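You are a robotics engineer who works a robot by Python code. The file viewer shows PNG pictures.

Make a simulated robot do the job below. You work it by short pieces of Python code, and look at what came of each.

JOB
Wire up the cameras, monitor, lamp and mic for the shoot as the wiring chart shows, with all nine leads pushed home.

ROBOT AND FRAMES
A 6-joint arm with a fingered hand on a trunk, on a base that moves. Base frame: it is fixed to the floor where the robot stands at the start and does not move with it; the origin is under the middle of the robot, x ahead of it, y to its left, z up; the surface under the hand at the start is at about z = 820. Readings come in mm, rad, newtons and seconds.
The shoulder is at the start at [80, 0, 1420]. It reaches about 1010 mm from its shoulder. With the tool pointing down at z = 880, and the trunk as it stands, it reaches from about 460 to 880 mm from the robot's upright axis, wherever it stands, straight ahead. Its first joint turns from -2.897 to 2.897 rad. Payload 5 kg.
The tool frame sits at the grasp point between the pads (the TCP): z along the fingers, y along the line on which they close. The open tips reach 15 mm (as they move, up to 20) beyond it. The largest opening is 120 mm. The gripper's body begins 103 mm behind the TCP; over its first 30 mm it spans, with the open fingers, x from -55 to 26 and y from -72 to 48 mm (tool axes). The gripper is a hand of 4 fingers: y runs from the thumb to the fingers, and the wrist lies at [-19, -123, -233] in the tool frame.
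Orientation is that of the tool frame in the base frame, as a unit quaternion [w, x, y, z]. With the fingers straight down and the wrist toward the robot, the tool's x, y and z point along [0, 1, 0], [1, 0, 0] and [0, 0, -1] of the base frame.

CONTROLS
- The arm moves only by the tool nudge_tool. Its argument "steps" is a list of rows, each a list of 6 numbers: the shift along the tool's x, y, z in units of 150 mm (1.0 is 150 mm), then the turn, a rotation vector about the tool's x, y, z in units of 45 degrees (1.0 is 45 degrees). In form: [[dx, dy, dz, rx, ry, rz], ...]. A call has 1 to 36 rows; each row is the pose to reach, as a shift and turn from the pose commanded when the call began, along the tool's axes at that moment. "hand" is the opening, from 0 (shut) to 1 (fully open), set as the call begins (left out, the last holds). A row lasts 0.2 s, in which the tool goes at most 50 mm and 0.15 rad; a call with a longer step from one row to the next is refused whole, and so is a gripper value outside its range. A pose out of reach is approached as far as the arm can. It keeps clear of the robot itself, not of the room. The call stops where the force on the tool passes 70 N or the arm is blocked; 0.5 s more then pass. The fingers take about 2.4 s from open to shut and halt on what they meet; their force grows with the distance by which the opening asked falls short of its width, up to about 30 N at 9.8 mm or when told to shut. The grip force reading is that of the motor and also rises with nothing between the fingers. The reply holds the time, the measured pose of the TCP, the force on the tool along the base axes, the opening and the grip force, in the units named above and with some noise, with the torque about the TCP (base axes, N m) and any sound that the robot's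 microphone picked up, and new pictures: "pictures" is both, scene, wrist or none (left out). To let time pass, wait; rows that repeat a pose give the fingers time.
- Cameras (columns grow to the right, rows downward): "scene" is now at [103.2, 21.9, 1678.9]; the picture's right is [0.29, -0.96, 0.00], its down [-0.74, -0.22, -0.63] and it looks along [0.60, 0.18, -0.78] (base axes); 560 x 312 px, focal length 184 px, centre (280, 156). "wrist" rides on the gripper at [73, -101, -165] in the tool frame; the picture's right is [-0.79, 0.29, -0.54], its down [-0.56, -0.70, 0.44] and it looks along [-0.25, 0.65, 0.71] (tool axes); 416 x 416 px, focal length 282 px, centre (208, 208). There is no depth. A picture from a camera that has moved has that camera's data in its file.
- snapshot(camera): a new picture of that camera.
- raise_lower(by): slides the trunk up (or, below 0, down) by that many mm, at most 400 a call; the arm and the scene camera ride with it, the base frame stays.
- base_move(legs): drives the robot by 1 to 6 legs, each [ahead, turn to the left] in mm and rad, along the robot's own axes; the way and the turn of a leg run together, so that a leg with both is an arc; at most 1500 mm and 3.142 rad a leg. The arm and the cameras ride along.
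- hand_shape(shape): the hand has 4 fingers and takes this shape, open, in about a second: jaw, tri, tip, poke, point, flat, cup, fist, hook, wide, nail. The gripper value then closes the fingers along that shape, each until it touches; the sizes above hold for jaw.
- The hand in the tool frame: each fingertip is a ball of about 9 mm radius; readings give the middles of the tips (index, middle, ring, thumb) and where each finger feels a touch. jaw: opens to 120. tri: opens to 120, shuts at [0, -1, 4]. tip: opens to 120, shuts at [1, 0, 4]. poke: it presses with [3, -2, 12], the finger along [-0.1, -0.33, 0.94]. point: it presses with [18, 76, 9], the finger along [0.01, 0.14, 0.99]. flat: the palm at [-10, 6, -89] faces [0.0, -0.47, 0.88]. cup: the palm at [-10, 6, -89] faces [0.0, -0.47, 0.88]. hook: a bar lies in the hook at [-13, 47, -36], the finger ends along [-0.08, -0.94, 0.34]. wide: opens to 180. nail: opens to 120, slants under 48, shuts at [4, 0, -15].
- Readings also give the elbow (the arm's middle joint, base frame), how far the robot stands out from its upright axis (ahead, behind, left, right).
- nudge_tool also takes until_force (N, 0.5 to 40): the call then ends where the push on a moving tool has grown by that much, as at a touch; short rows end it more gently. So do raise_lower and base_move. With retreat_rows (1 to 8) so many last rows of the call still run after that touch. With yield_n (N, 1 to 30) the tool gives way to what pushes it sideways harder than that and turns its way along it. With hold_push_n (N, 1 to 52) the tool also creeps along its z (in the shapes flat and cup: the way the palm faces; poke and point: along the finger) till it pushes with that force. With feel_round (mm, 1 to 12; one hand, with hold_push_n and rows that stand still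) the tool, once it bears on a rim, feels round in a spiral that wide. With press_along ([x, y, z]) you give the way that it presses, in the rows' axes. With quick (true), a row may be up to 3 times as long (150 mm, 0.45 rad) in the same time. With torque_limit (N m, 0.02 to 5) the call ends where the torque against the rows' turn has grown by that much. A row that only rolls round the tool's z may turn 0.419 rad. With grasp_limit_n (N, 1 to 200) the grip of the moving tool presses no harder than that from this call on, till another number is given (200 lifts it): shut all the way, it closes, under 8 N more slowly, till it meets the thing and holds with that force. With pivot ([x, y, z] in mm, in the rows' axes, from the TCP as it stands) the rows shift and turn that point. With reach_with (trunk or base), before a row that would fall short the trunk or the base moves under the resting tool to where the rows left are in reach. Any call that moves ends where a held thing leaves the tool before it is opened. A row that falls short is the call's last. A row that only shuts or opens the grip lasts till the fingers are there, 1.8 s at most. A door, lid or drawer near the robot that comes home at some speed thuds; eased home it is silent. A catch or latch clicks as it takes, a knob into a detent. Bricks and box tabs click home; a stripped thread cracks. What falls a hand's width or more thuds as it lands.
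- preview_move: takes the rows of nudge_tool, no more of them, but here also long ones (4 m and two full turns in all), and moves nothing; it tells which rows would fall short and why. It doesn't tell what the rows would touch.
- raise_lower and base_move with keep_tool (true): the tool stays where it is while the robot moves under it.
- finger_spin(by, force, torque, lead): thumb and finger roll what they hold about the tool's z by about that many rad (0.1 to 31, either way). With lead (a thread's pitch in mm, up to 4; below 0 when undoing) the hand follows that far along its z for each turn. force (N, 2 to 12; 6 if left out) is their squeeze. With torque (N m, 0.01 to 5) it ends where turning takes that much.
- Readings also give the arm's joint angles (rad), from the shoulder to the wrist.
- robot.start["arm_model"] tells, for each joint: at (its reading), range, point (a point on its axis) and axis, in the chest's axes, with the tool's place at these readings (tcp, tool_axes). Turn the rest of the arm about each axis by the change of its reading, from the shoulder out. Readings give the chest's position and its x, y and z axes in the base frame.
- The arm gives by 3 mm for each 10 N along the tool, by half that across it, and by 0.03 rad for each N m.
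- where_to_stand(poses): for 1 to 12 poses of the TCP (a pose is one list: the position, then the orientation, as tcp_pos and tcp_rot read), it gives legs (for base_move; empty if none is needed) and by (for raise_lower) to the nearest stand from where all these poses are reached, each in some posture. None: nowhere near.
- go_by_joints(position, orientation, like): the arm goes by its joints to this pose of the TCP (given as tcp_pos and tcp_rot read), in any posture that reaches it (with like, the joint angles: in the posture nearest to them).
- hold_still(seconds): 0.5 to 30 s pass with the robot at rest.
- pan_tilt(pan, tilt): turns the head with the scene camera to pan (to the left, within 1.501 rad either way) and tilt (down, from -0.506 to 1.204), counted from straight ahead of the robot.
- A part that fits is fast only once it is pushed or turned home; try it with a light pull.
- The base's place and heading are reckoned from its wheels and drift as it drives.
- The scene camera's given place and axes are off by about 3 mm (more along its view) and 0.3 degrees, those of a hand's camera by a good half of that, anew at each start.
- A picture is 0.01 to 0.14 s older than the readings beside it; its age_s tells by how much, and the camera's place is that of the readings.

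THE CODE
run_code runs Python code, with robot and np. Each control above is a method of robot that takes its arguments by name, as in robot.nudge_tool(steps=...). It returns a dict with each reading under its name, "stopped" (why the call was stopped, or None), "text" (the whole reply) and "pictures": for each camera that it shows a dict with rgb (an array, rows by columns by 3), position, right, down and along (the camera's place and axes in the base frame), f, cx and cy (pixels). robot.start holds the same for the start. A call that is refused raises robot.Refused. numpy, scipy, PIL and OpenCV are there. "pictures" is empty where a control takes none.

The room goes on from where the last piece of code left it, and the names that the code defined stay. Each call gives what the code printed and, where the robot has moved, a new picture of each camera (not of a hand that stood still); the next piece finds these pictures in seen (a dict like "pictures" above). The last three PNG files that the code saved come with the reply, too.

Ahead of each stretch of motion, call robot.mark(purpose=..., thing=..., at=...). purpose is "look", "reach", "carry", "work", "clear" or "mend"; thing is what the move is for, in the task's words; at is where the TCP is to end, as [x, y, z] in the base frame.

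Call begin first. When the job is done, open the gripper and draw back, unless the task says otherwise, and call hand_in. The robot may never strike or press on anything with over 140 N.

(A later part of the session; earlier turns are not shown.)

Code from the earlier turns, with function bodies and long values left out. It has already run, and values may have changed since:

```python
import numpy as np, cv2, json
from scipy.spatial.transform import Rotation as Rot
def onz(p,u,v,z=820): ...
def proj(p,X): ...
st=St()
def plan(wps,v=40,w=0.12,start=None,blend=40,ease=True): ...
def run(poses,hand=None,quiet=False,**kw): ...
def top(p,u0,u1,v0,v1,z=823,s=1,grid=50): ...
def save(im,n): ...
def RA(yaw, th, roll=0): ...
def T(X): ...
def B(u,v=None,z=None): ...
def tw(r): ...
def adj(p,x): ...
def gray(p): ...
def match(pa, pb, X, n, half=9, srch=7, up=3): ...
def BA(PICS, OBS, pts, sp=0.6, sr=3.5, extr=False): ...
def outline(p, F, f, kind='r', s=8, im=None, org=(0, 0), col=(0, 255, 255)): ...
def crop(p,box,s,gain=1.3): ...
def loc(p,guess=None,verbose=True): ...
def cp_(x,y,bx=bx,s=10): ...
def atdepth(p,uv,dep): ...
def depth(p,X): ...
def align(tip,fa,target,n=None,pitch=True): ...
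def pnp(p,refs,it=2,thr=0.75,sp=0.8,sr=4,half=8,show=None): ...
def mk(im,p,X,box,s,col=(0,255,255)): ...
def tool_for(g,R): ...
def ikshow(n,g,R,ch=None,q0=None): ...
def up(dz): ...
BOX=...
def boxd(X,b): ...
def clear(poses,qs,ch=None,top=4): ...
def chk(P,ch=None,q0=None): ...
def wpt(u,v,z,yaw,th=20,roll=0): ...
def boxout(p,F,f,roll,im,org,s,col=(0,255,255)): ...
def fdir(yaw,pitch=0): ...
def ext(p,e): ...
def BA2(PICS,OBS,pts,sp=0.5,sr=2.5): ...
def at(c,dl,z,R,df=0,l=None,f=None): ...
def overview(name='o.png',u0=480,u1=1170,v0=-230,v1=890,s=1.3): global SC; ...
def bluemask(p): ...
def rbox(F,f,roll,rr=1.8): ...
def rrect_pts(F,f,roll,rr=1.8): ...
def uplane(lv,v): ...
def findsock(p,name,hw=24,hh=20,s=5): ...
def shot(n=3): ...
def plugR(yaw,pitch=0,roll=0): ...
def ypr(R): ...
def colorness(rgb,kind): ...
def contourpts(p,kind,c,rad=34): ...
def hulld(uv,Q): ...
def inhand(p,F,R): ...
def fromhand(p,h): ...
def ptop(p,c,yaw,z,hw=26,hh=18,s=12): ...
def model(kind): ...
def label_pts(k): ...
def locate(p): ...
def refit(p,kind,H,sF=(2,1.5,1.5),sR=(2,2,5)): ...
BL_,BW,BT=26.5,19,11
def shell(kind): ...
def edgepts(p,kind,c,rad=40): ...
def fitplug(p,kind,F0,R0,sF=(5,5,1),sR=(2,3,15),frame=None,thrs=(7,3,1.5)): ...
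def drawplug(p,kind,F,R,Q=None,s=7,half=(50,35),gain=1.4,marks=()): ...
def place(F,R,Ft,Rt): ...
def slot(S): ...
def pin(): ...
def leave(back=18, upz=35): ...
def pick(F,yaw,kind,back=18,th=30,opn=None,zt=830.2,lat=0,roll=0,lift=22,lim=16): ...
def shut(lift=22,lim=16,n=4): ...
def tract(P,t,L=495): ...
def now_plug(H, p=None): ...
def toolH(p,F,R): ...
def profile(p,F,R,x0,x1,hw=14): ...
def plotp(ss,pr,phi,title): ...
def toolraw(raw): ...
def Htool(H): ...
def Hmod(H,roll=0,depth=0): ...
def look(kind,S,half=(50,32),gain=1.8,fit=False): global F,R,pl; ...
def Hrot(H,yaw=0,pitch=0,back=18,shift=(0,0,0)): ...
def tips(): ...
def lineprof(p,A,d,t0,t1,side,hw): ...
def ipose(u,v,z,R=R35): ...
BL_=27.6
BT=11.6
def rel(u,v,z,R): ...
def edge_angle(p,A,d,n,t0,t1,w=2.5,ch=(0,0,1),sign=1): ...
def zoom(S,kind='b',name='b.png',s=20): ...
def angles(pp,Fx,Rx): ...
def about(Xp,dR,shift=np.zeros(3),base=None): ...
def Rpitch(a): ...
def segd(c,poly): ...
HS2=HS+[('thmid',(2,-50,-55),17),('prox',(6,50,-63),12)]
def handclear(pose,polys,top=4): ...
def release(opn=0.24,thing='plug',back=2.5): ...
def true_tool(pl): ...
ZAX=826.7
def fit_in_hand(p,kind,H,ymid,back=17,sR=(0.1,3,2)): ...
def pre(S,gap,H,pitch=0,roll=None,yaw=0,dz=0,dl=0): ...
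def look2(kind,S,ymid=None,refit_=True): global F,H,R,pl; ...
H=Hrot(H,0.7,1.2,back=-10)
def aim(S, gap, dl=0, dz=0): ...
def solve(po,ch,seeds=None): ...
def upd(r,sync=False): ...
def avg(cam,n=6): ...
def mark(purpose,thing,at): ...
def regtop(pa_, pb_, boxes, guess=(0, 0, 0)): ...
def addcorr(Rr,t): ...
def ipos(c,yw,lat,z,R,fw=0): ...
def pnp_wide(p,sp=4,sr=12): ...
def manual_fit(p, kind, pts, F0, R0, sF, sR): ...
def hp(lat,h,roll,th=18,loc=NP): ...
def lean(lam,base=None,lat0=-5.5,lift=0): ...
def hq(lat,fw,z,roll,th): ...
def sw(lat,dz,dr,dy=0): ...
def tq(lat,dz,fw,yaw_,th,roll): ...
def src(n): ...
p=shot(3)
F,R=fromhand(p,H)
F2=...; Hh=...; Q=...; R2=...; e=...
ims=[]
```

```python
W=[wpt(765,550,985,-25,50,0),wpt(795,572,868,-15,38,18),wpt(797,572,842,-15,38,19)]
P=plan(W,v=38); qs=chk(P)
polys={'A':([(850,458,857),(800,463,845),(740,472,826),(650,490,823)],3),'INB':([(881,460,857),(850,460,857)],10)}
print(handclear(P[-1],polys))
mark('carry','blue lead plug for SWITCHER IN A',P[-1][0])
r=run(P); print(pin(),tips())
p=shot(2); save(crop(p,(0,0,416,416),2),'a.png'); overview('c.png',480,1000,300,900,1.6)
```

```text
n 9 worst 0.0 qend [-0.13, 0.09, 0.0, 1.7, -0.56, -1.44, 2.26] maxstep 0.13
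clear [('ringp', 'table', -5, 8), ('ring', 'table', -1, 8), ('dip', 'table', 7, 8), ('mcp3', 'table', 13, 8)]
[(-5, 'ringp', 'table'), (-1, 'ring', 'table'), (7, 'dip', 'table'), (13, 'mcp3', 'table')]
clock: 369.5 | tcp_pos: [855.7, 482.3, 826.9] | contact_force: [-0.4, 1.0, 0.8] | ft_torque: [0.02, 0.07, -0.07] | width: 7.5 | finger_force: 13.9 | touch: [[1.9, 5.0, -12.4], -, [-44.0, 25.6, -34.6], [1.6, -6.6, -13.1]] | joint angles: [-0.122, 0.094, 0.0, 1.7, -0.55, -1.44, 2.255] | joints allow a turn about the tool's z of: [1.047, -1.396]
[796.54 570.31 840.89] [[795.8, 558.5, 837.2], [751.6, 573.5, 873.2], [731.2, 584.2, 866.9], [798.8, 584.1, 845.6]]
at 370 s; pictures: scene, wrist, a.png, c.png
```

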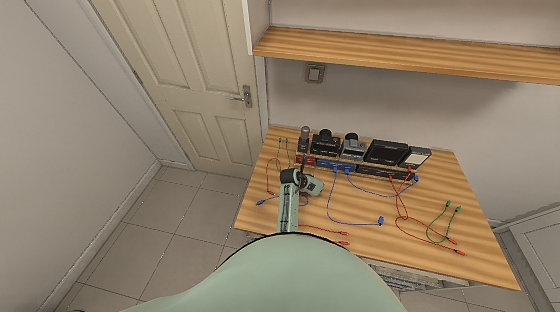

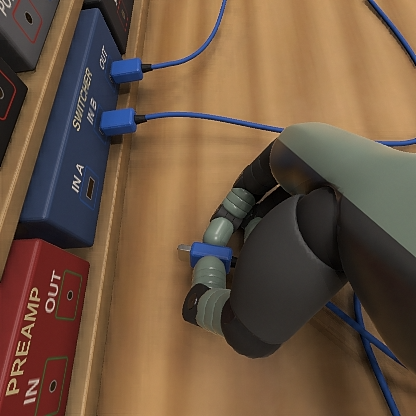

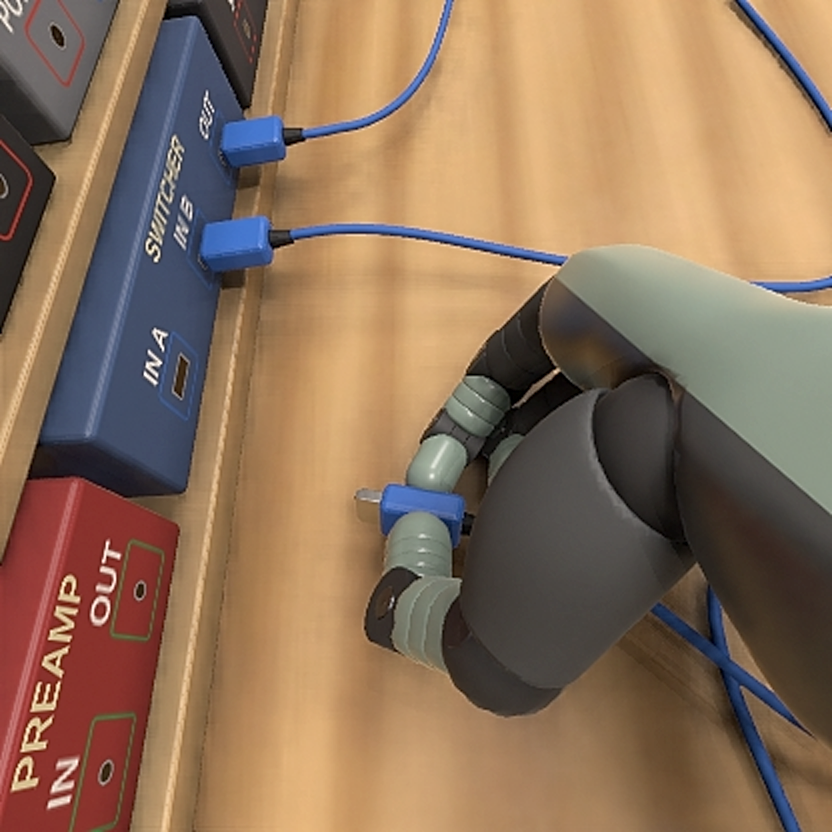

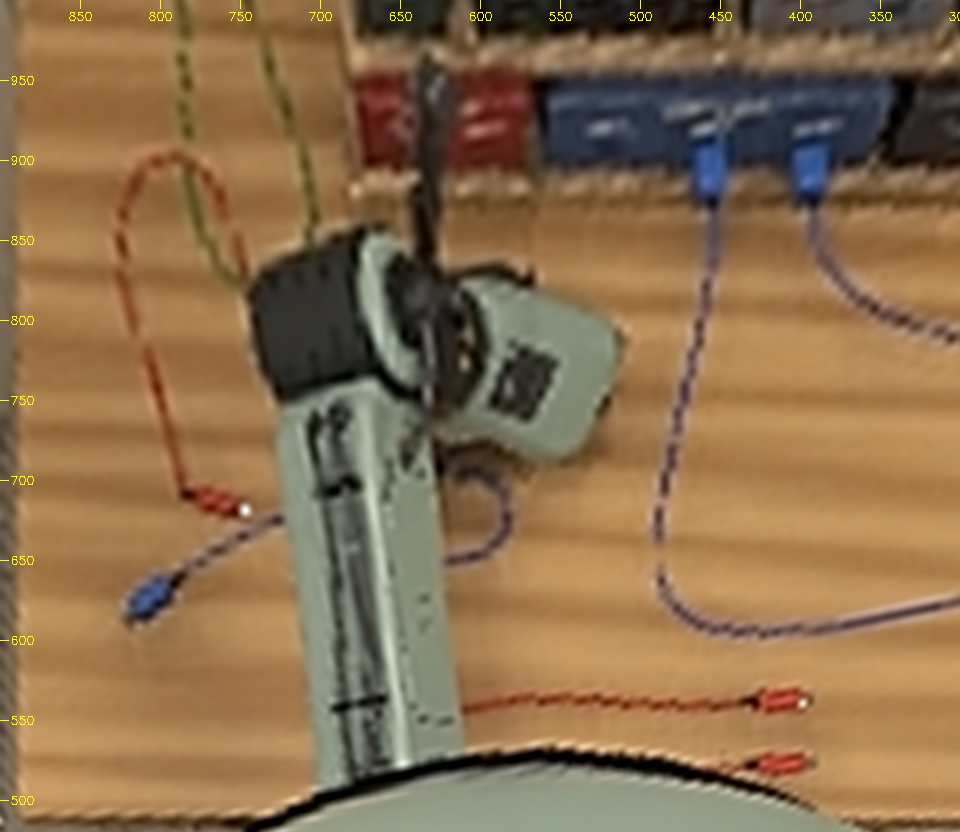

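```python
W=[wpt(797,574,843,-15,36,0),wpt(797,577,837.5,-15,36,-14)]
P=plan(W,v=20); qs=chk(P)
print(handclear(P[-1],polys))
assert handclear(P[-1],polys)[0][0]>-1
mark('carry','blue lead plug for SWITCHER IN A',P[-1][0])
r=run(P); print(pin(),tips())
mark('clear','blue lead plug for SWITCHER IN A',wpt(797,585,868,-12,33,0)[0])
P=[(st.cp,st.cR),wpt(797,579,839,-15,36,-14)]+plan([wpt(797,583,848,-15,35,-10),wpt(797,585,868,-12,33,0)],v=12,start=wpt(797,579,839,-15,36,-14))
r=run(P,hand=0.3); print(pin())
p=shot(3); save(crop(p,(0,0,416,416),2),'a.png'); overview('c.png',480,1000,300,900,1.6)
```

```text
n 7 worst 0.0 qend [-0.32, 0.22, 0.0, 1.35, -1.07, -1.58, 2.29] maxstep 0.09
clear [('ringp', 'table', -2, 0), ('ring', 'table', 0, 0), ('thk', 'table', 2, 6), ('dip', 'table', 9, 0)]
[(2, 'thk', 'table'), (10, 'ring', 'table'), (18, 'ringp', 'table'), (18, 'thmid', 'table')]
clock: 371.2 | tcp_pos: [853.0, 481.1, 822.1] | contact_force: [-0.4, -0.3, 0.4] | ft_torque: [-0.03, -0.02, -0.02] | width: 7.4 | finger_force: 13.7 | touch: [[1.7, 5.1, -12.0], -, -, [1.0, -7.1, -12.9]] | joint angles: [-0.316, 0.216, 0.0, 1.353, -1.065, -1.578, 2.29] | joints allow a turn about the tool's z of: [0.873, -1.571]
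[796.57 576.75 836.68] [[795.9, 564.7, 839.8], [757.5, 597.9, 869.8], [735.7, 604.6, 862.5], [798.9, 590.9, 833.2]]
clock: 373.8 | tcp_pos: [855.5, 492.5, 850.4] | contact_force: [-0.4, -0.2, -0.3] | ft_torque: [0.01, 0.0, 0.01] | width: 37.7 | finger_force: 0.0 | joint angles: [-0.25, 0.169, 0.0, 1.621, -0.822, -1.6, 2.122] | joints allow a turn about the tool's z of: [1.047, -1.396]
[797.65 584.46 865.74]
at 374 s; pictures: scene, wrist, a.png, c.png
```

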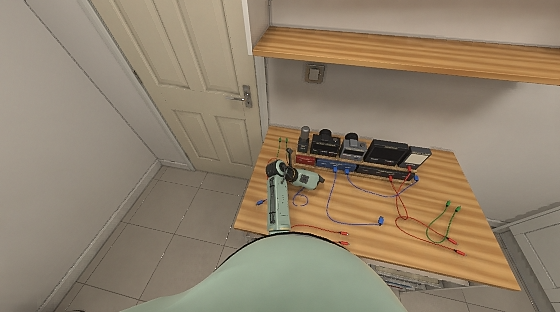

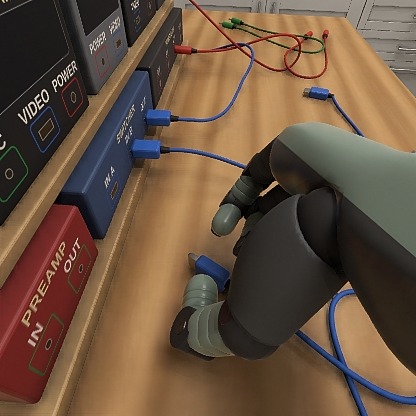

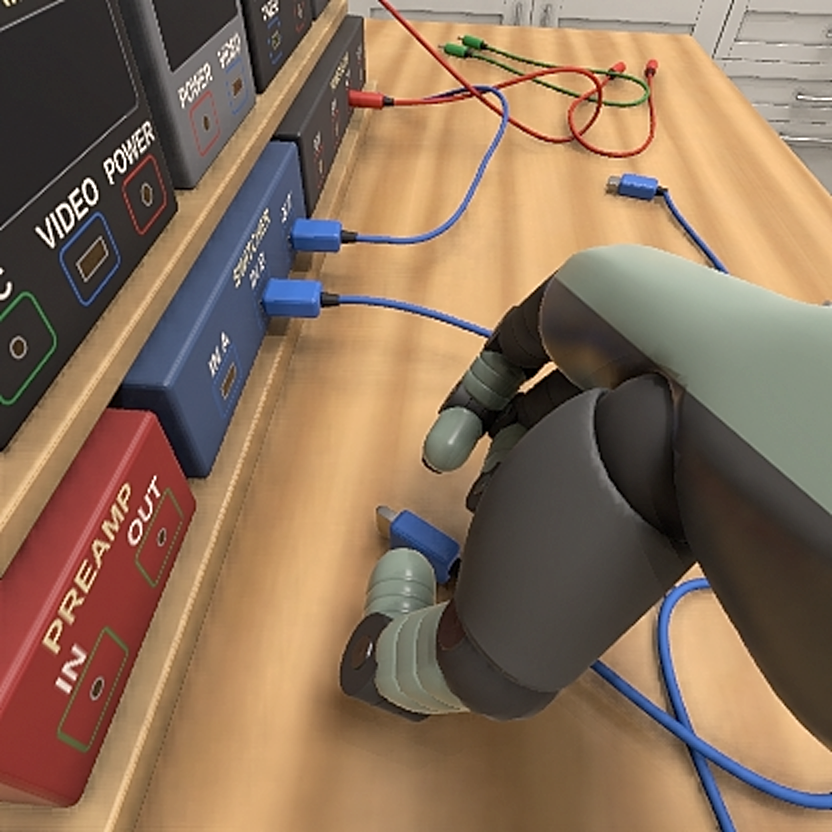

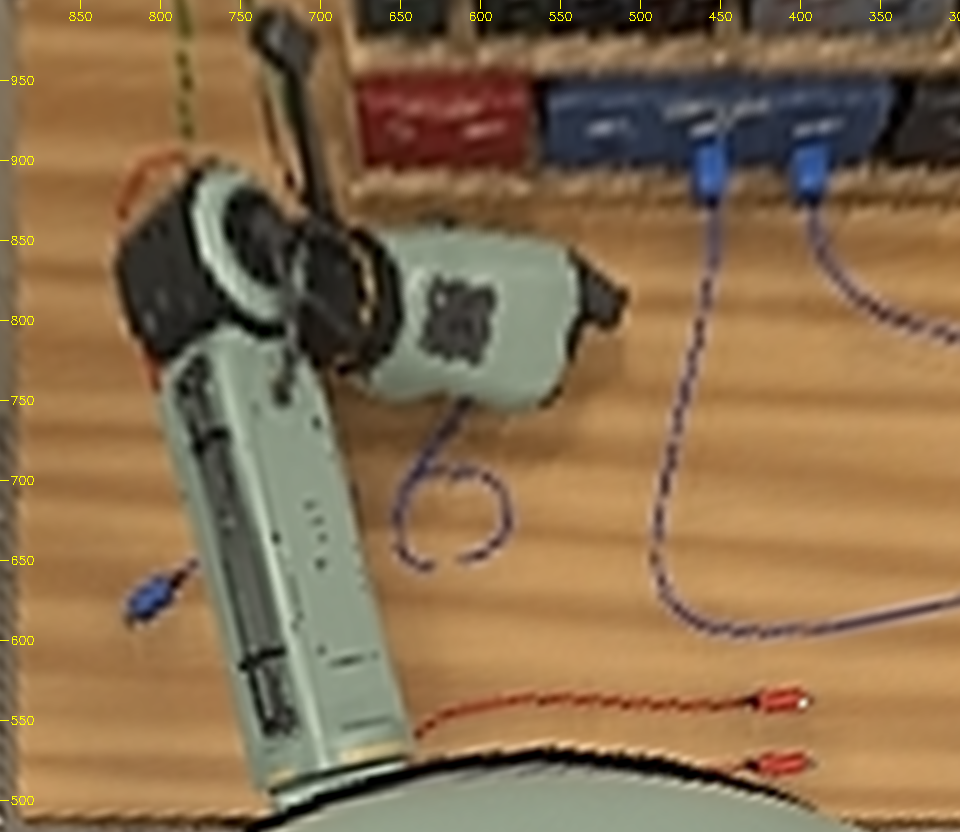

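```python
pl=locate(shot(4)); tp,tR=true_tool(pl); OFF=st.cp-tp; print(OFF)
ims=[]
for roll,zc in ((0,ZAX),(90,830.5)):
    F0=onz(pl,198,262,zc); R0=plugR(-38,0,roll)
    F,R,Q,e=fitplug(pl,'b',F0,R0,sF=(4,4,0.05),sR=(1,1,10),frame=np.eye(3),thrs=(9,5,3,1.5))
    print(roll,T(F),ypr(R),e,len(Q)); ims.append(drawplug(pl,'b',F,R,None,s=8,half=(40,35),gain=1.7))
save(np.hstack(ims),'a.png')
save(crop(SC,(245,185,315,215),14),'b.png')
```

```text
pnp n 42 med err 0.25 x [-0.19 -1.99  0.6   1.5   0.96  2.31]
[2.78 1.77 1.18]
0 [807.11 567.9  826.7 ] [-31.78   0.91  -0.48] 0.5291085870043839 53
90 [804.56 569.06 830.5 ] [-35.09  -1.63  89.3 ] 0.561283099184451 57
at 374 s; pictures: a.png, b.png
```

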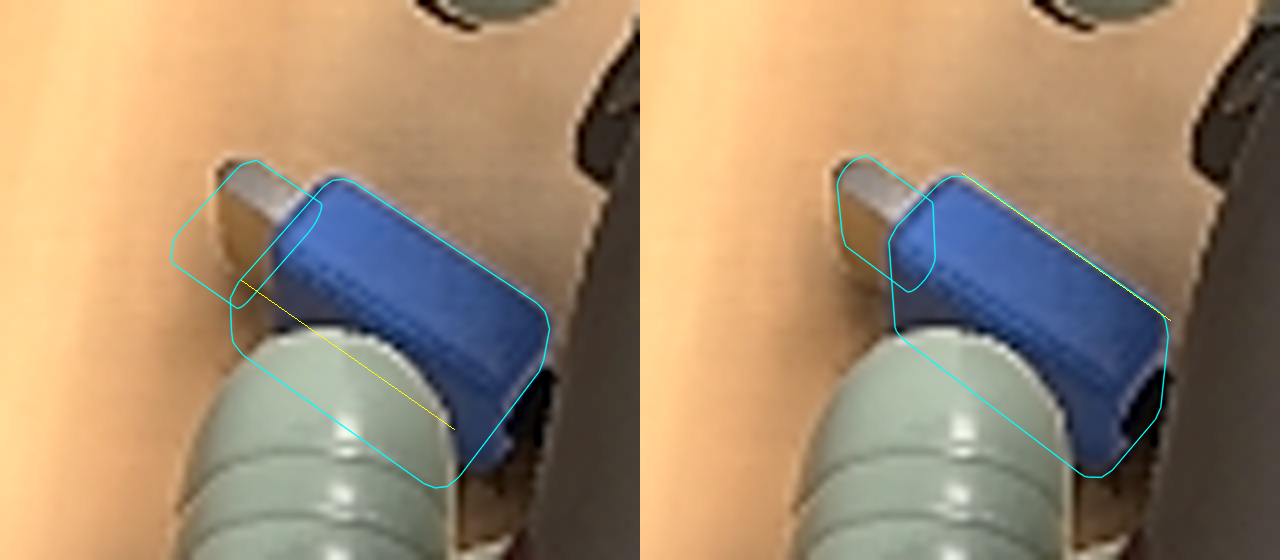

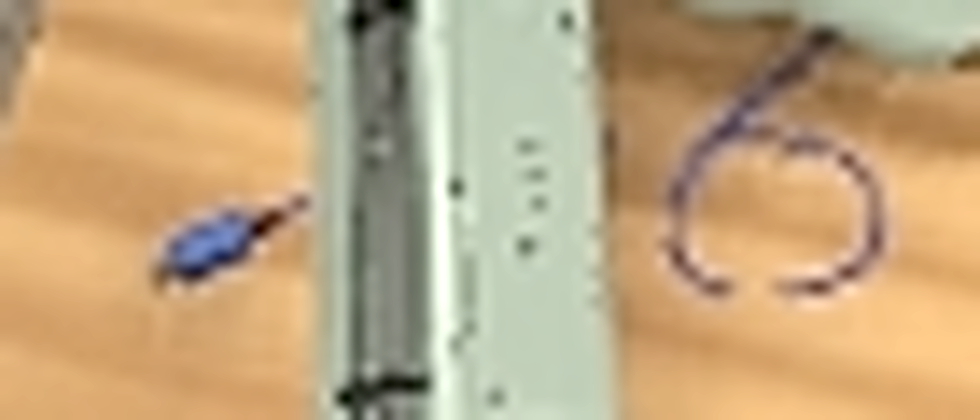

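```python
Fb=F.copy(); yw=-35; c=Fb-14*fdir(yw)
R0=RA(yw,30)
W0=[at(c,0,846,R0),at(c,0,833.5,R0)]
for topv,topu,th in ((650,800,85),(660,790,75),(680,780,90)):
    W=[wpt(785,585,900,-33,34),wpt(770,625,1120,-28,62),wpt(topu,topv,1390,-25,th)]
    P=plan(W,v=42,start=W0[-1]); 
    qs=chk(plan(W0,v=25)+P); print(qs.min(0).round(2),qs.max(0).round(2))
print([j['range'] for j in robot.start['arm_model']['joints']] if 'joints' in robot.start['arm_model'] else robot.start['arm_model'])
```

```text
n 20 worst 0.0 qend [-0.52, 0.66, 0.0, 2.04, -1.58, -1.65, 1.97] maxstep 0.14
clear [('ring', 'table', 6, 4), ('ringp', 'table', 9, 4), ('thk', 'table', 11, 4), ('dip', 'table', 14, 4)]
[-0.52  0.2   0.    1.27 -1.58 -1.94  1.97] [-0.25  0.66  0.    2.04 -0.8  -1.64  2.49]
n 20 worst 0.0 qend [-0.55, 0.74, 0.0, 2.04, -1.57, -1.79, 1.78] maxstep 0.14
clear [('ring', 'table', 6, 4), ('ringp', 'table', 9, 4), ('thk', 'table', 11, 4), ('dip', 'table', 14, 4)]
[-0.55  0.2   0.    1.27 -1.57 -1.94  1.78] [-0.25  0.74  0.    2.05 -0.8  -1.64  2.49]
n 20 worst 0.0 qend [-0.6, 0.62, 0.0, 2.03, -1.67, -1.62, 2.06] maxstep 0.14
clear [('ring', 'table', 6, 4), ('ringp', 'table', 9, 4), ('thk', 'table', 11, 4), ('dip', 'table', 14, 4)]
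[-0.6   0.2   0.    1.27 -1.67 -1.94  2.06] [-0.25  0.62  0.    2.04 -0.8  -1.62  2.49]
{'at': [-0.44035, 0.77859, 0.0, 1.83015, -0.28501, -1.99456, 0.23998], 'range': [[-2.86234, 2.86234], [-1.15192, 2.16421], [0.0, 0.0], [0.03491, 2.56563], [-2.86234, 2.86234], [-2.00713, 2.00713], [-3.00197, 3.00197]], 'point': [[79.8, -0.1, 105.1], [79.8, -0.1, 0.1], [157.4, 36.4, -86.9], [363.4, 133.5, -262.5], [443.6, 171.2, -188.5], [549.8, 221.3, 10.6], [591.9, 221.3, -45.3]], 'axis': [[0.0001, 0.0001, -1.0], [0.4262, -0.9046, 0.0], [0.0, 0.0, 0.0], [0.4262, -0.9046, 0.0], [0.4595, 0.2165, 0.8614], [0.1899, -0.9714, 0.1428], [0.6019, 0.0002, -0.7986]], 'slides': [False, False, False, False, False, False, False], 'tcp': [672.7, 240.8, -222.4], 'tool_axes': [[-0.0001, 1.0, 0.0002], [1.0, 0.0001, 0.0001], [0.0001, 0.0002, -1.0]]}
at 374 s; pictures: none, as the robot has not moved
```

```python
mark('mend','blue lead: hang it out to lay its plugs flat',W0[-1][0])
r=run(plan(W0,v=20,blend=8),hand=0.22,quiet=True); print(pin(),tips())
r=run([(st.cp,st.cR)]*2,hand=0,grasp_limit_n=14); print(tw(r))
if 5<r['width']<13:
    W=[wpt(787,583,900,-33,36),wpt(768,630,1120,-28,68),wpt(795,655,1385,-25,86)]
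    P=plan(W,v=40); qs=chk(P); print(qs.min(0))
    mark('mend','blue lead: hang it out to lay its plugs flat',P[-1][0])
    r=run(P)
    print(pin())
ps=avg('scene',4); save(crop(ps,(230,60,400,250),6),'a.png'); SC=ps; save(top(SC,480,1000,300,900,s=1.6),'c.png')
```

```text
[796.18 577.82 834.01] [[783.5, 557.9, 833.4], [771.9, 599.7, 861.2], [754.3, 616.6, 858.4], [809.3, 597.5, 834.2]]
clock: 377.2 | tcp_pos: [851.6, 484.7, 818.5] | contact_force: [-0.5, -0.1, 0.9] | mean force: [-0.01, -0.05, 0.3] | ft_torque: [-0.01, -0.01, -0.01] | width: 4.6 | finger_force: 14.1 | touch: [[2.5, 4.2, -10.9], -, -, [2.6, -8.5, -12.4]] | joint angles: [-0.251, 0.365, 0.0, 1.267, -0.796, -1.812, 2.482] | joints allow a turn about the tool's z of: [0.524, -2.094]
[[795.2, 573.5, 829.2], None, None, [801.9, 584.3, 830.6]]
at 377 s; pictures: scene, wrist, a.png, c.png
```

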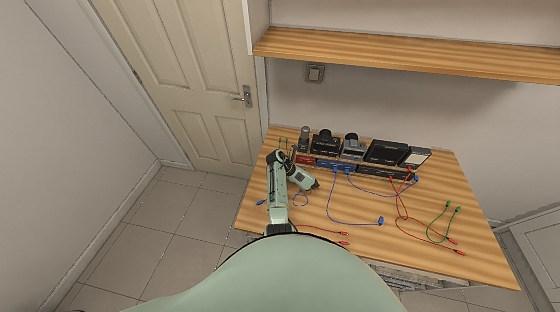

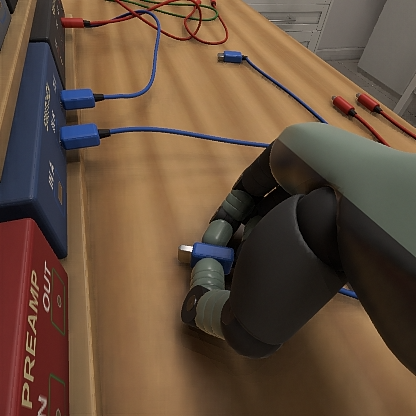

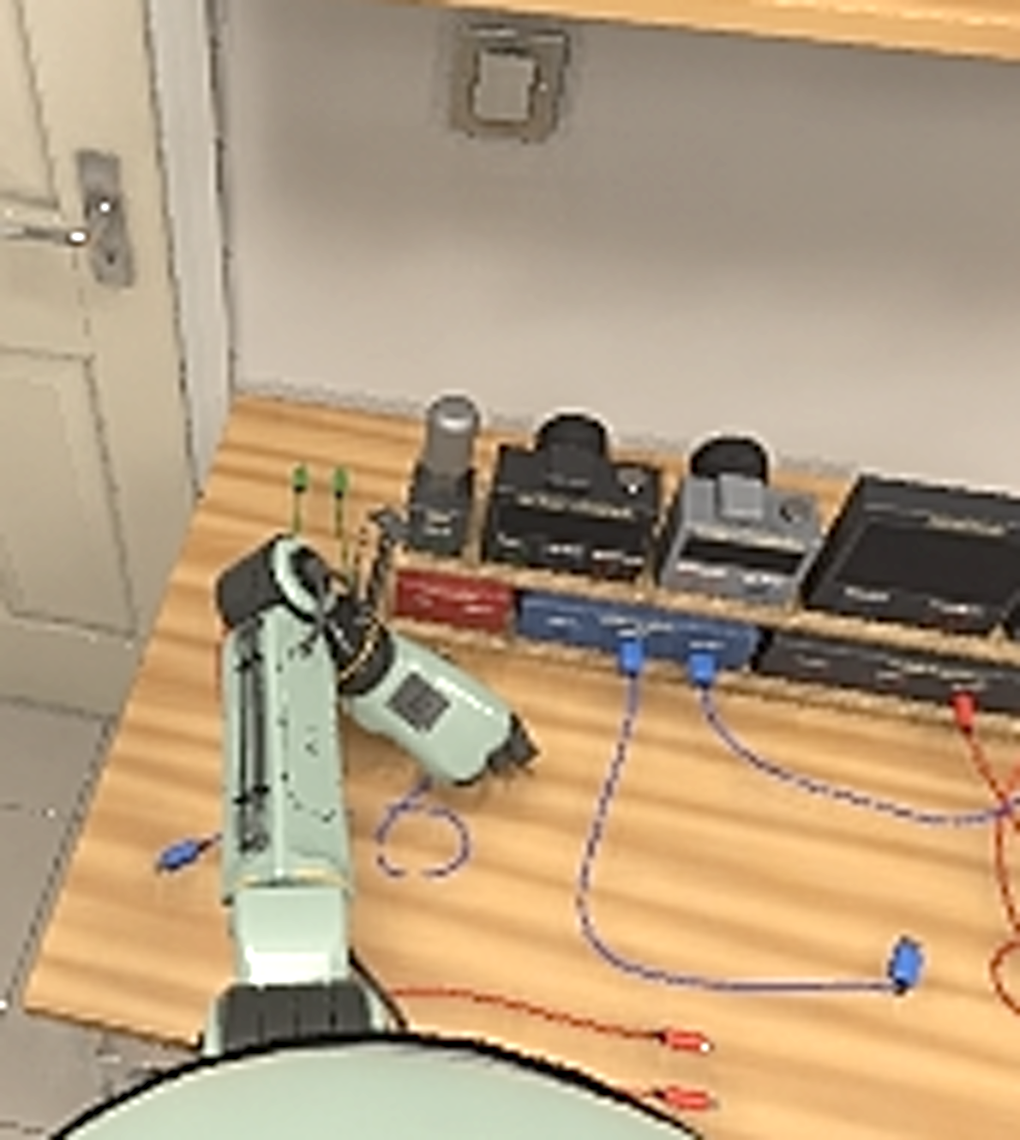

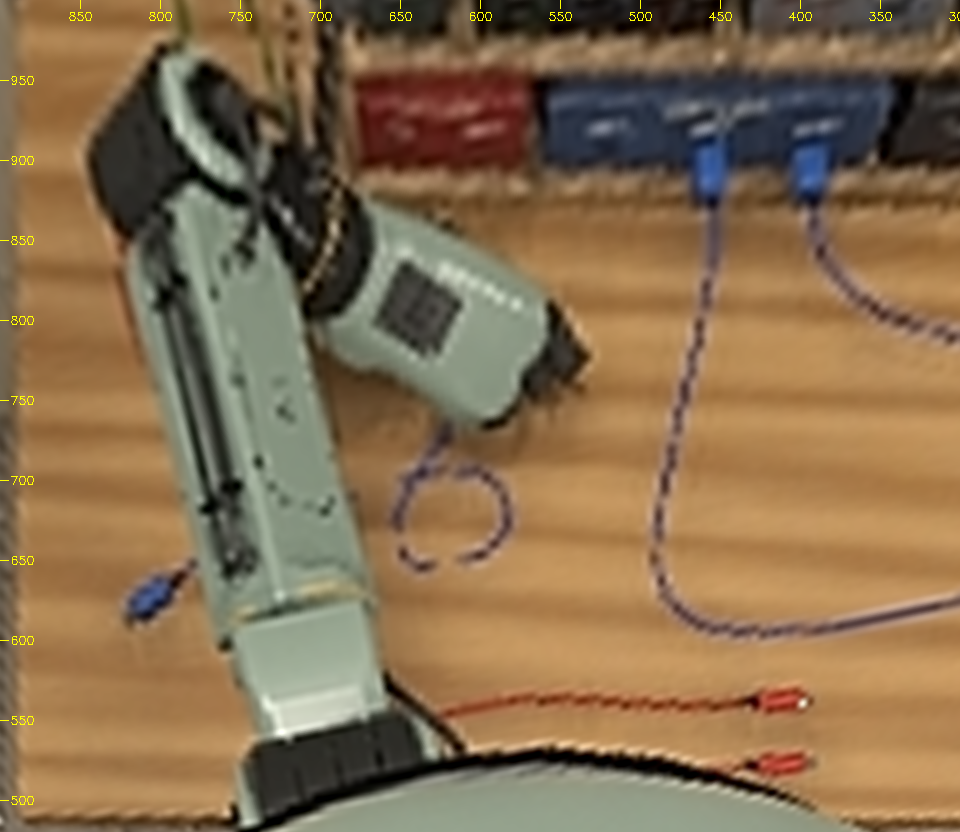

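```python
W=[wpt(787,583,900,-33,36),wpt(768,630,1120,-28,68),wpt(795,655,1385,-25,86)]
P=plan(W,v=38); qs=chk(P); print(qs.min(0))
mark('mend','blue lead: hang it out to lay its plugs flat',P[-1][0])
r=run(P); print(pin())
ps=avg('scene',3); save(crop(ps,(230,60,400,250),6),'a.png'); SC=ps; save(top(SC,480,1000,300,900,s=1.6),'c.png')
```

```text
n 17 worst 0.0 qend [-0.54, 0.64, 0.0, 2.04, -1.59, -1.64, 1.99] maxstep 0.13
clear [('ring', 'table', 22, 0), ('ringp', 'table', 25, 0), ('thk', 'table', 29, 0), ('dip', 'table', 31, 0)]
[-0.54  0.26  0.    1.34 -1.59 -1.9   1.99]
clock: 381.0 | tcp_pos: [871.1, 554.0, 1380.3] | contact_force: [-0.2, -0.1, -0.4] | ft_torque: [0.0, 0.01, -0.02] | width: 4.5 | finger_force: 13.7 | touch: [[2.2, 2.4, -11.4], -, -, [1.9, -9.6, -11.9]] | joint angles: [-0.534, 0.637, 0.0, 2.039, -1.59, -1.644, 1.993] | joints allow a turn about the tool's z of: [0.698, -2.618]
[ 797.79  652.79 1384.96]
at 381 s; pictures: scene, wrist, a.png, c.png
```

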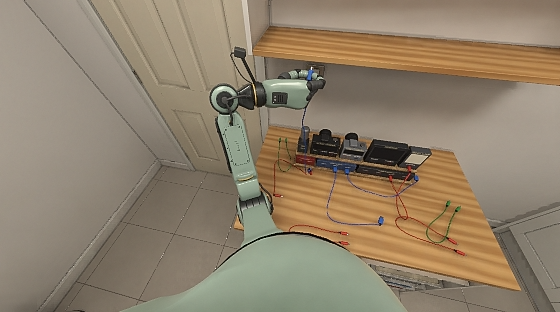

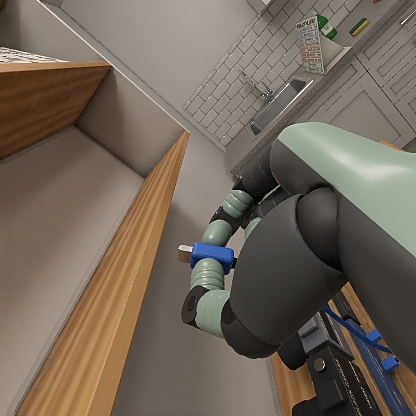

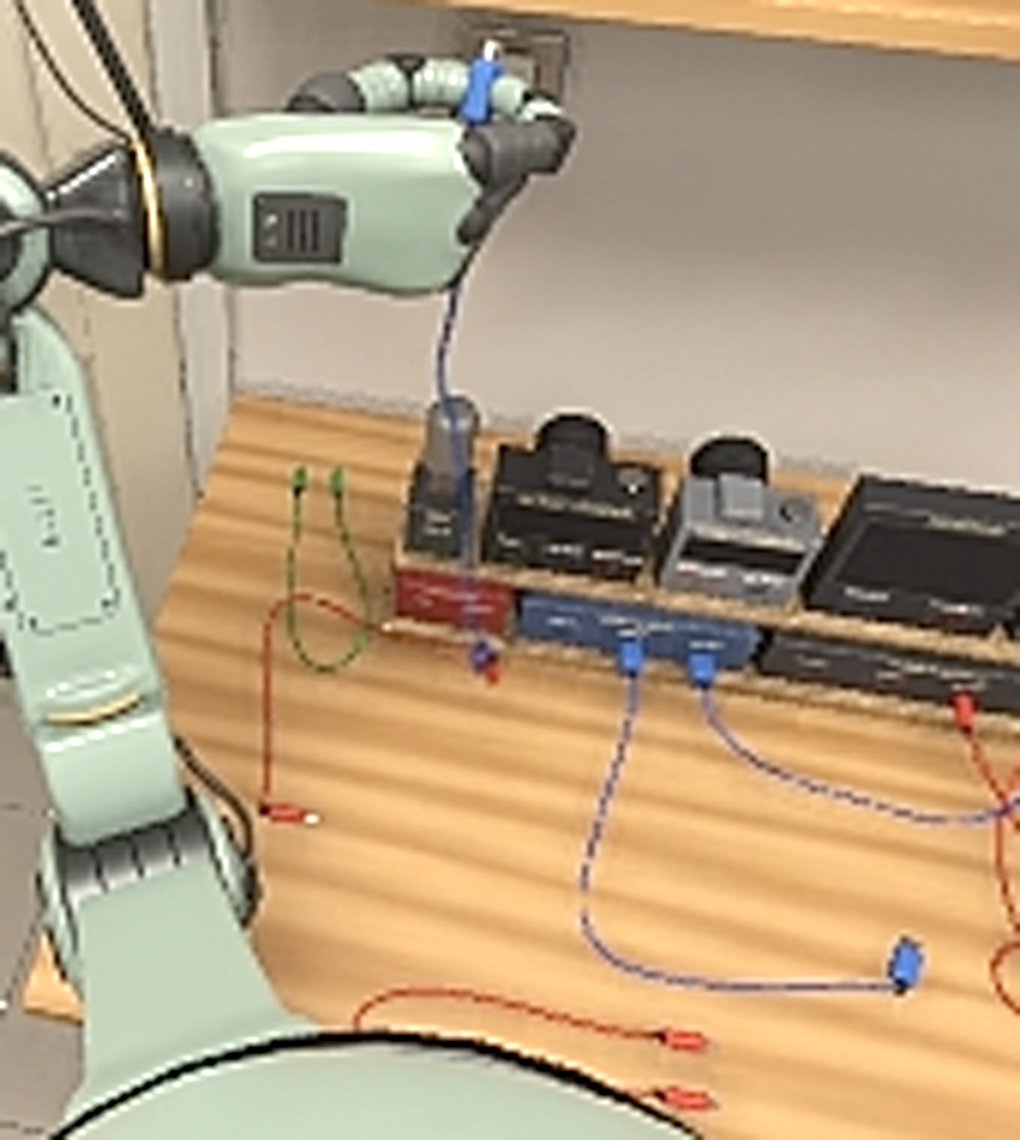

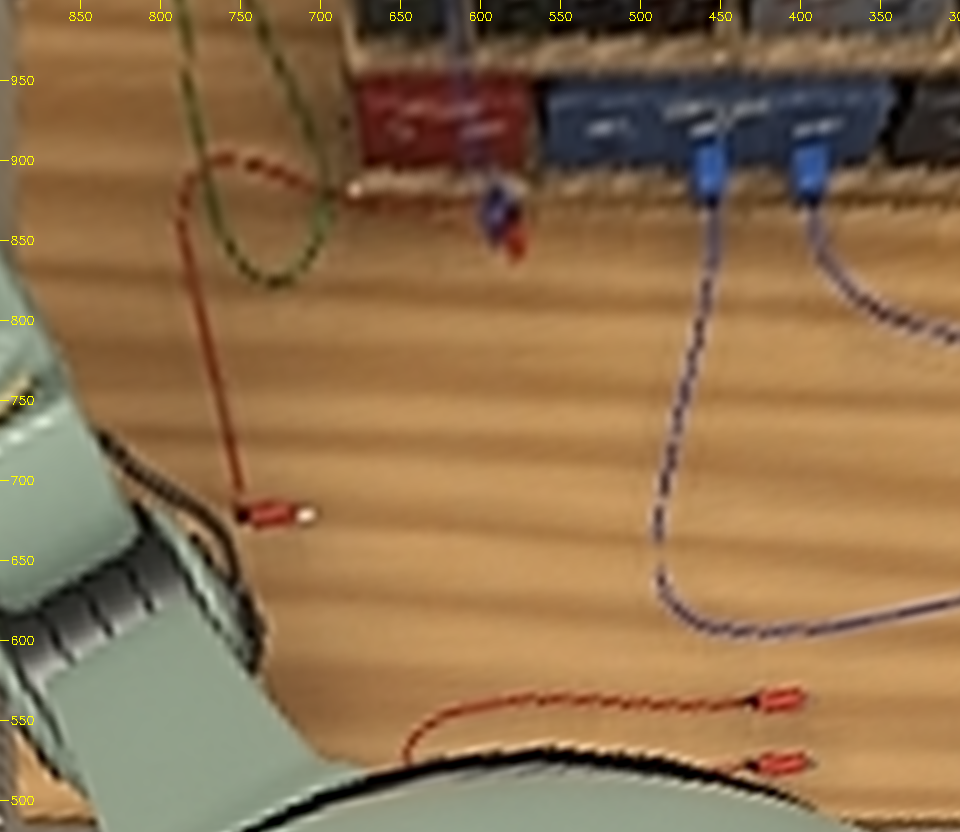

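```python
ims=[]
for i in range(3):
    ps=avg('scene',4); ims.append(crop(ps,(285,150,325,185),14,1.5))
save(np.hstack(ims),'a.png')
for z in (826,860,900,930): print(z,T(onz(ps,310.6,169.3,z)),T(onz(ps,311.8,172,z)))
print(T(ps['position']), proj(ps,B(770,665,880)),proj(ps,B(770,665,1100)))
pw=shot(2); save(crop(pw,(250,280,416,416),6),'b.png')
```

```text
826 [865.08 587.7  826.  ] [848.88 579.65 826.  ]
860 [840.98 589.72 860.  ] [825.46 582.   860.  ]
900 [812.64 592.09 900.  ] [797.9  584.76 900.  ]
930 [791.38 593.87 930.  ] [777.22 586.83 930.  ]
[ 279.19  636.74 1652.8 ] [294.41 176.14] [297.8  146.63]
at 386 s; pictures: a.png, b.png
```

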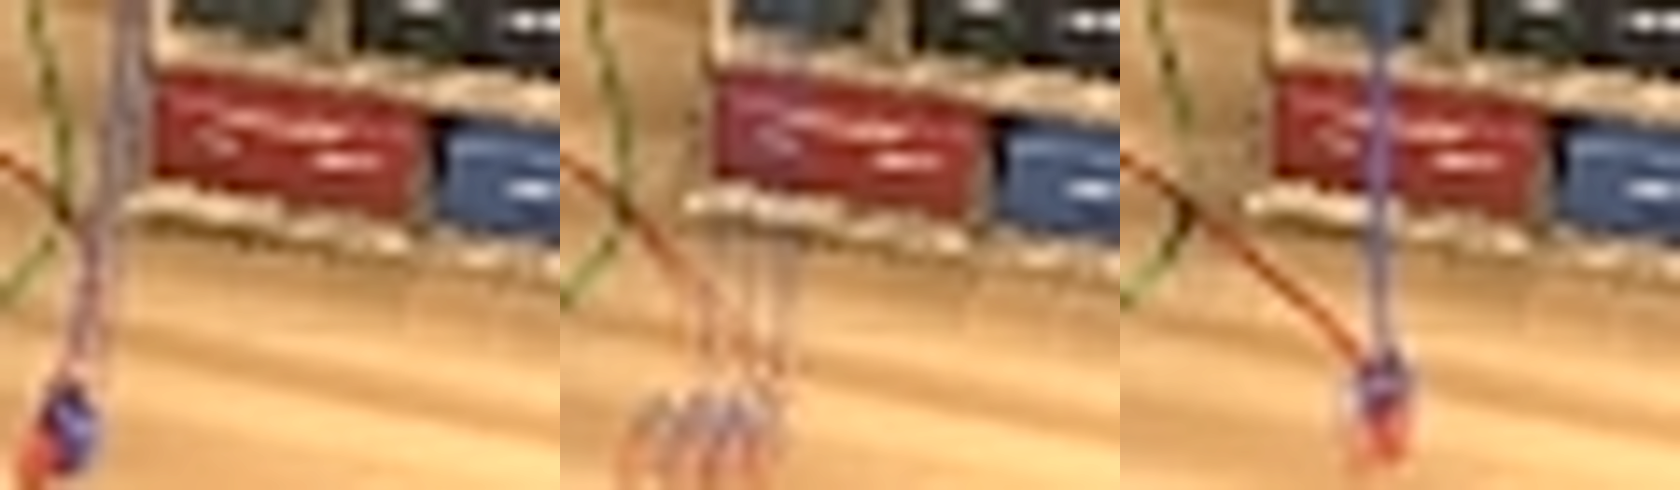

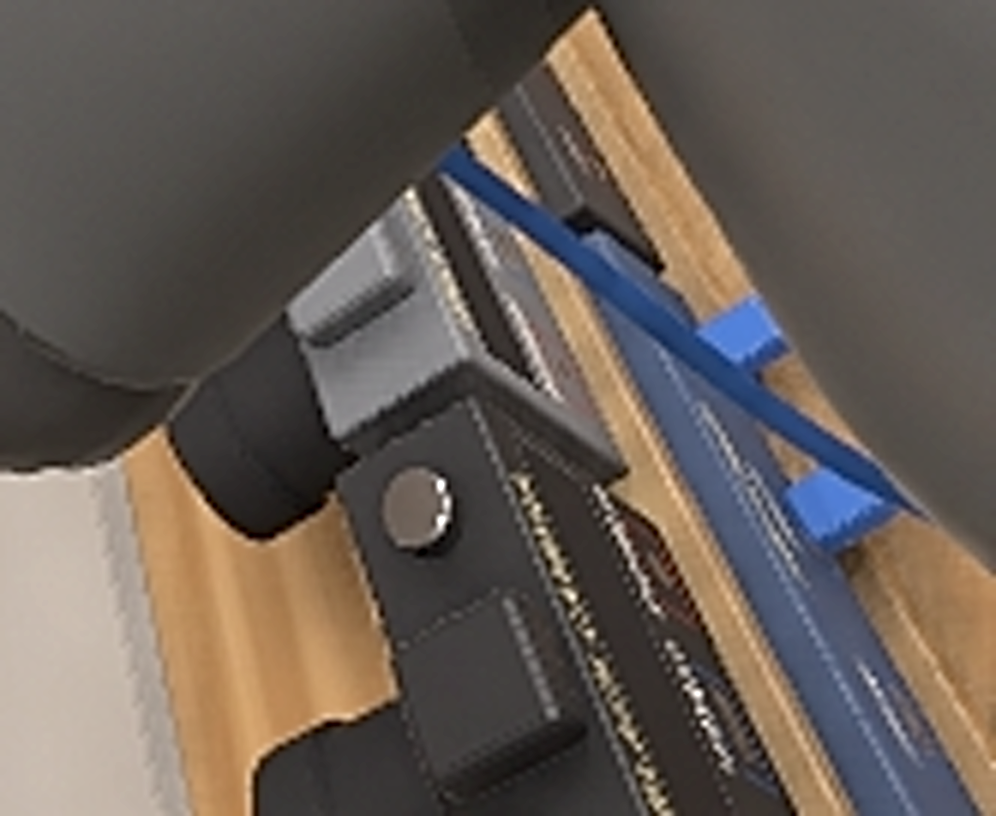

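```python
ims=[]
for i in range(12):
    ps=avg('scene',1); ims.append(crop(ps,(280,160,315,190),10,1.5))
save(np.vstack([np.hstack(ims[i:i+4]) for i in (0,4,8)]),'a.png')
```

```text
at 387 s; pictures: a.png
```

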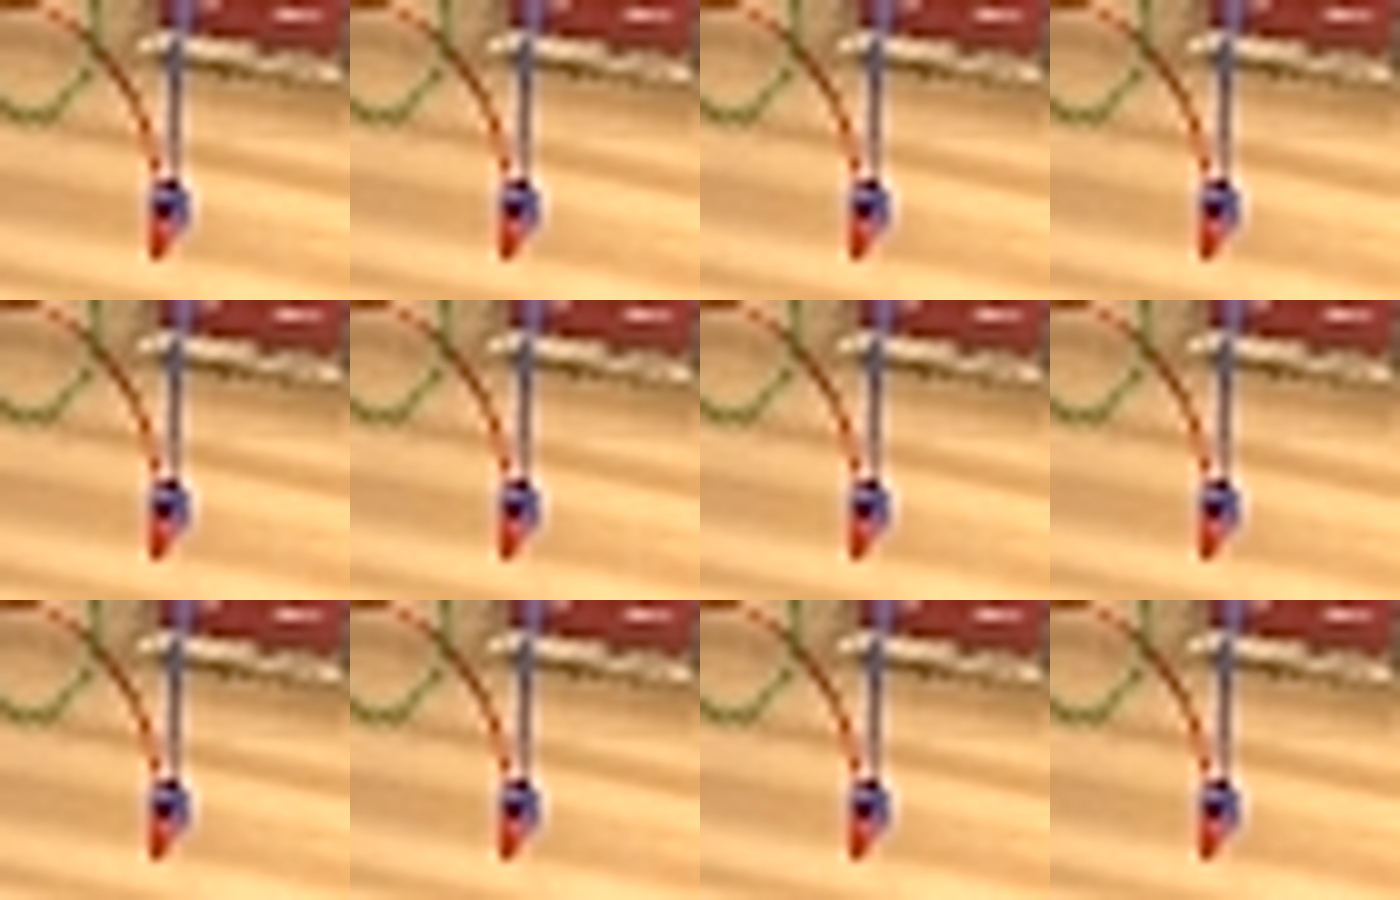

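```python
W=[wpt(790,672,1365,-25,86),wpt(783,688,1335,-25,86)]
P=plan(W,v=12); qs=chk(P)
mark('mend','blue lead: shed the red cord that caught on it',P[-1][0])
r=run(P); print(pin())
ps=avg('scene',3); save(crop(ps,(270,155,325,205),18,1.5),'a.png'); SC=ps; save(top(SC,600,950,500,850,s=2.4),'c.png')
```

```text
n 7 worst 0.0 qend [-0.61, 0.55, 0.0, 2.0, -1.64, -1.69, 2.12] maxstep 0.02
clear [('thk', 'wshelf', 84, 0), ('dip', 'wshelf', 122, 0), ('thumbb', 'wshelf', 123, 0), ('ring', 'wshelf', 131, 0)]
clock: 389.0 | tcp_pos: [861.0, 589.8, 1328.8] | contact_force: [-0.8, 0.1, 0.0] | ft_torque: [-0.02, -0.01, -0.01] | width: 4.5 | finger_force: 13.8 | touch: [[2.4, 3.0, -11.2], -, -, [2.4, -8.6, -12.0]] | joint angles: [-0.611, 0.545, 0.0, 1.998, -1.644, -1.688, 2.128] | joints allow a turn about the tool's z of: [0.698, -1.92]
[ 783.78  687.24 1333.39]
at 389 s; pictures: scene, wrist, a.png, c.png
```

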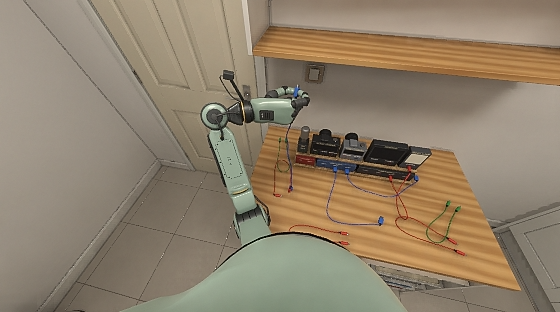

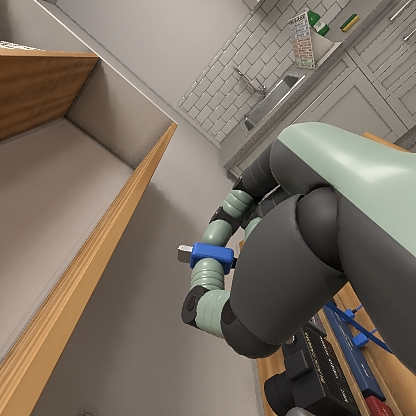

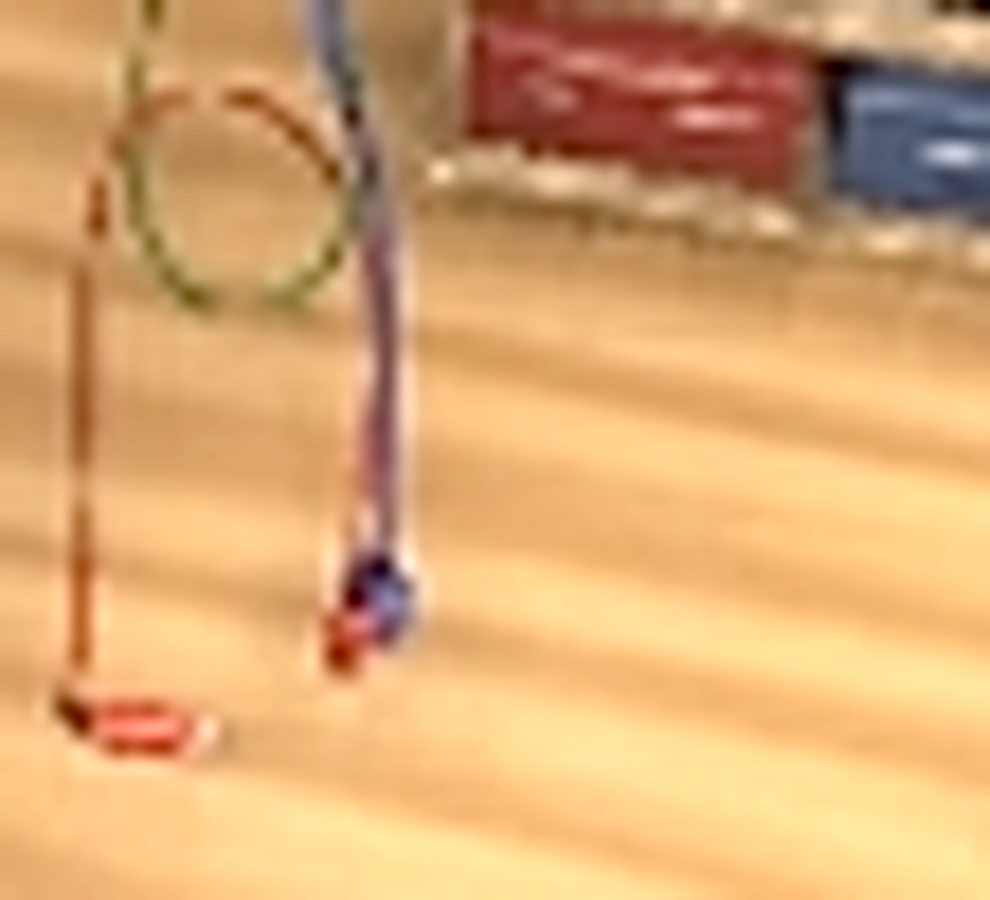

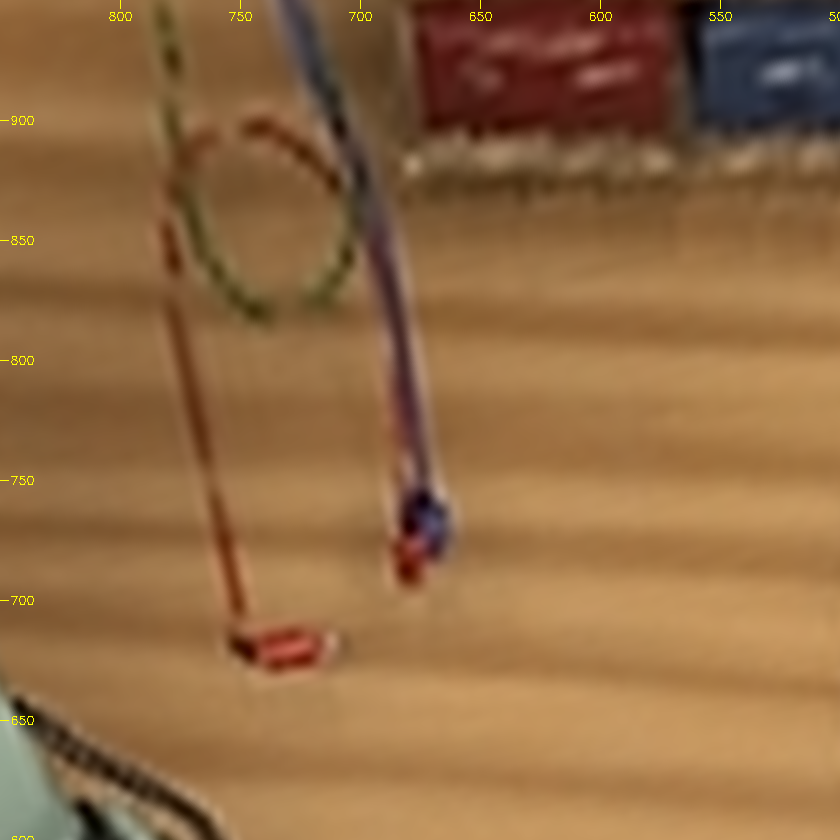

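```python
W=[wpt(768,712,1296,-25,86)]
P=plan(W,v=12); qs=chk(P)
mark('mend','blue lead: shed the red cord that caught on it',P[-1][0])
r=run(P); print(pin())
ps=avg('scene',3); save(crop(ps,(262,160,317,210),18,1.5),'a.png'); SC=ps; save(top(SC,600,950,500,850,s=2.4),'c.png')
```

```text
n 6 worst 0.0 qend [-0.67, 0.48, 0.0, 1.96, -1.68, -1.73, 2.22] maxstep 0.02
clear [('thk', 'wshelf', 98, 0), ('dip', 'wshelf', 136, 0), ('thumbb', 'wshelf', 137, 0), ('ring', 'wshelf', 154, 0)]
clock: 391.0 | tcp_pos: [848.9, 613.4, 1290.7] | contact_force: [0.2, 0.2, -0.3] | ft_torque: [0.01, 0.0, 0.04] | width: 4.5 | finger_force: 14.6 | touch: [[3.2, 4.3, -11.0], -, -, [2.3, -9.0, -12.0]] | joint angles: [-0.67, 0.48, 0.0, 1.965, -1.679, -1.733, 2.22] | joints allow a turn about the tool's z of: [0.698, -1.92]
[ 769.16  709.38 1295.27]
at 391 s; pictures: scene, wrist, a.png, c.png
```

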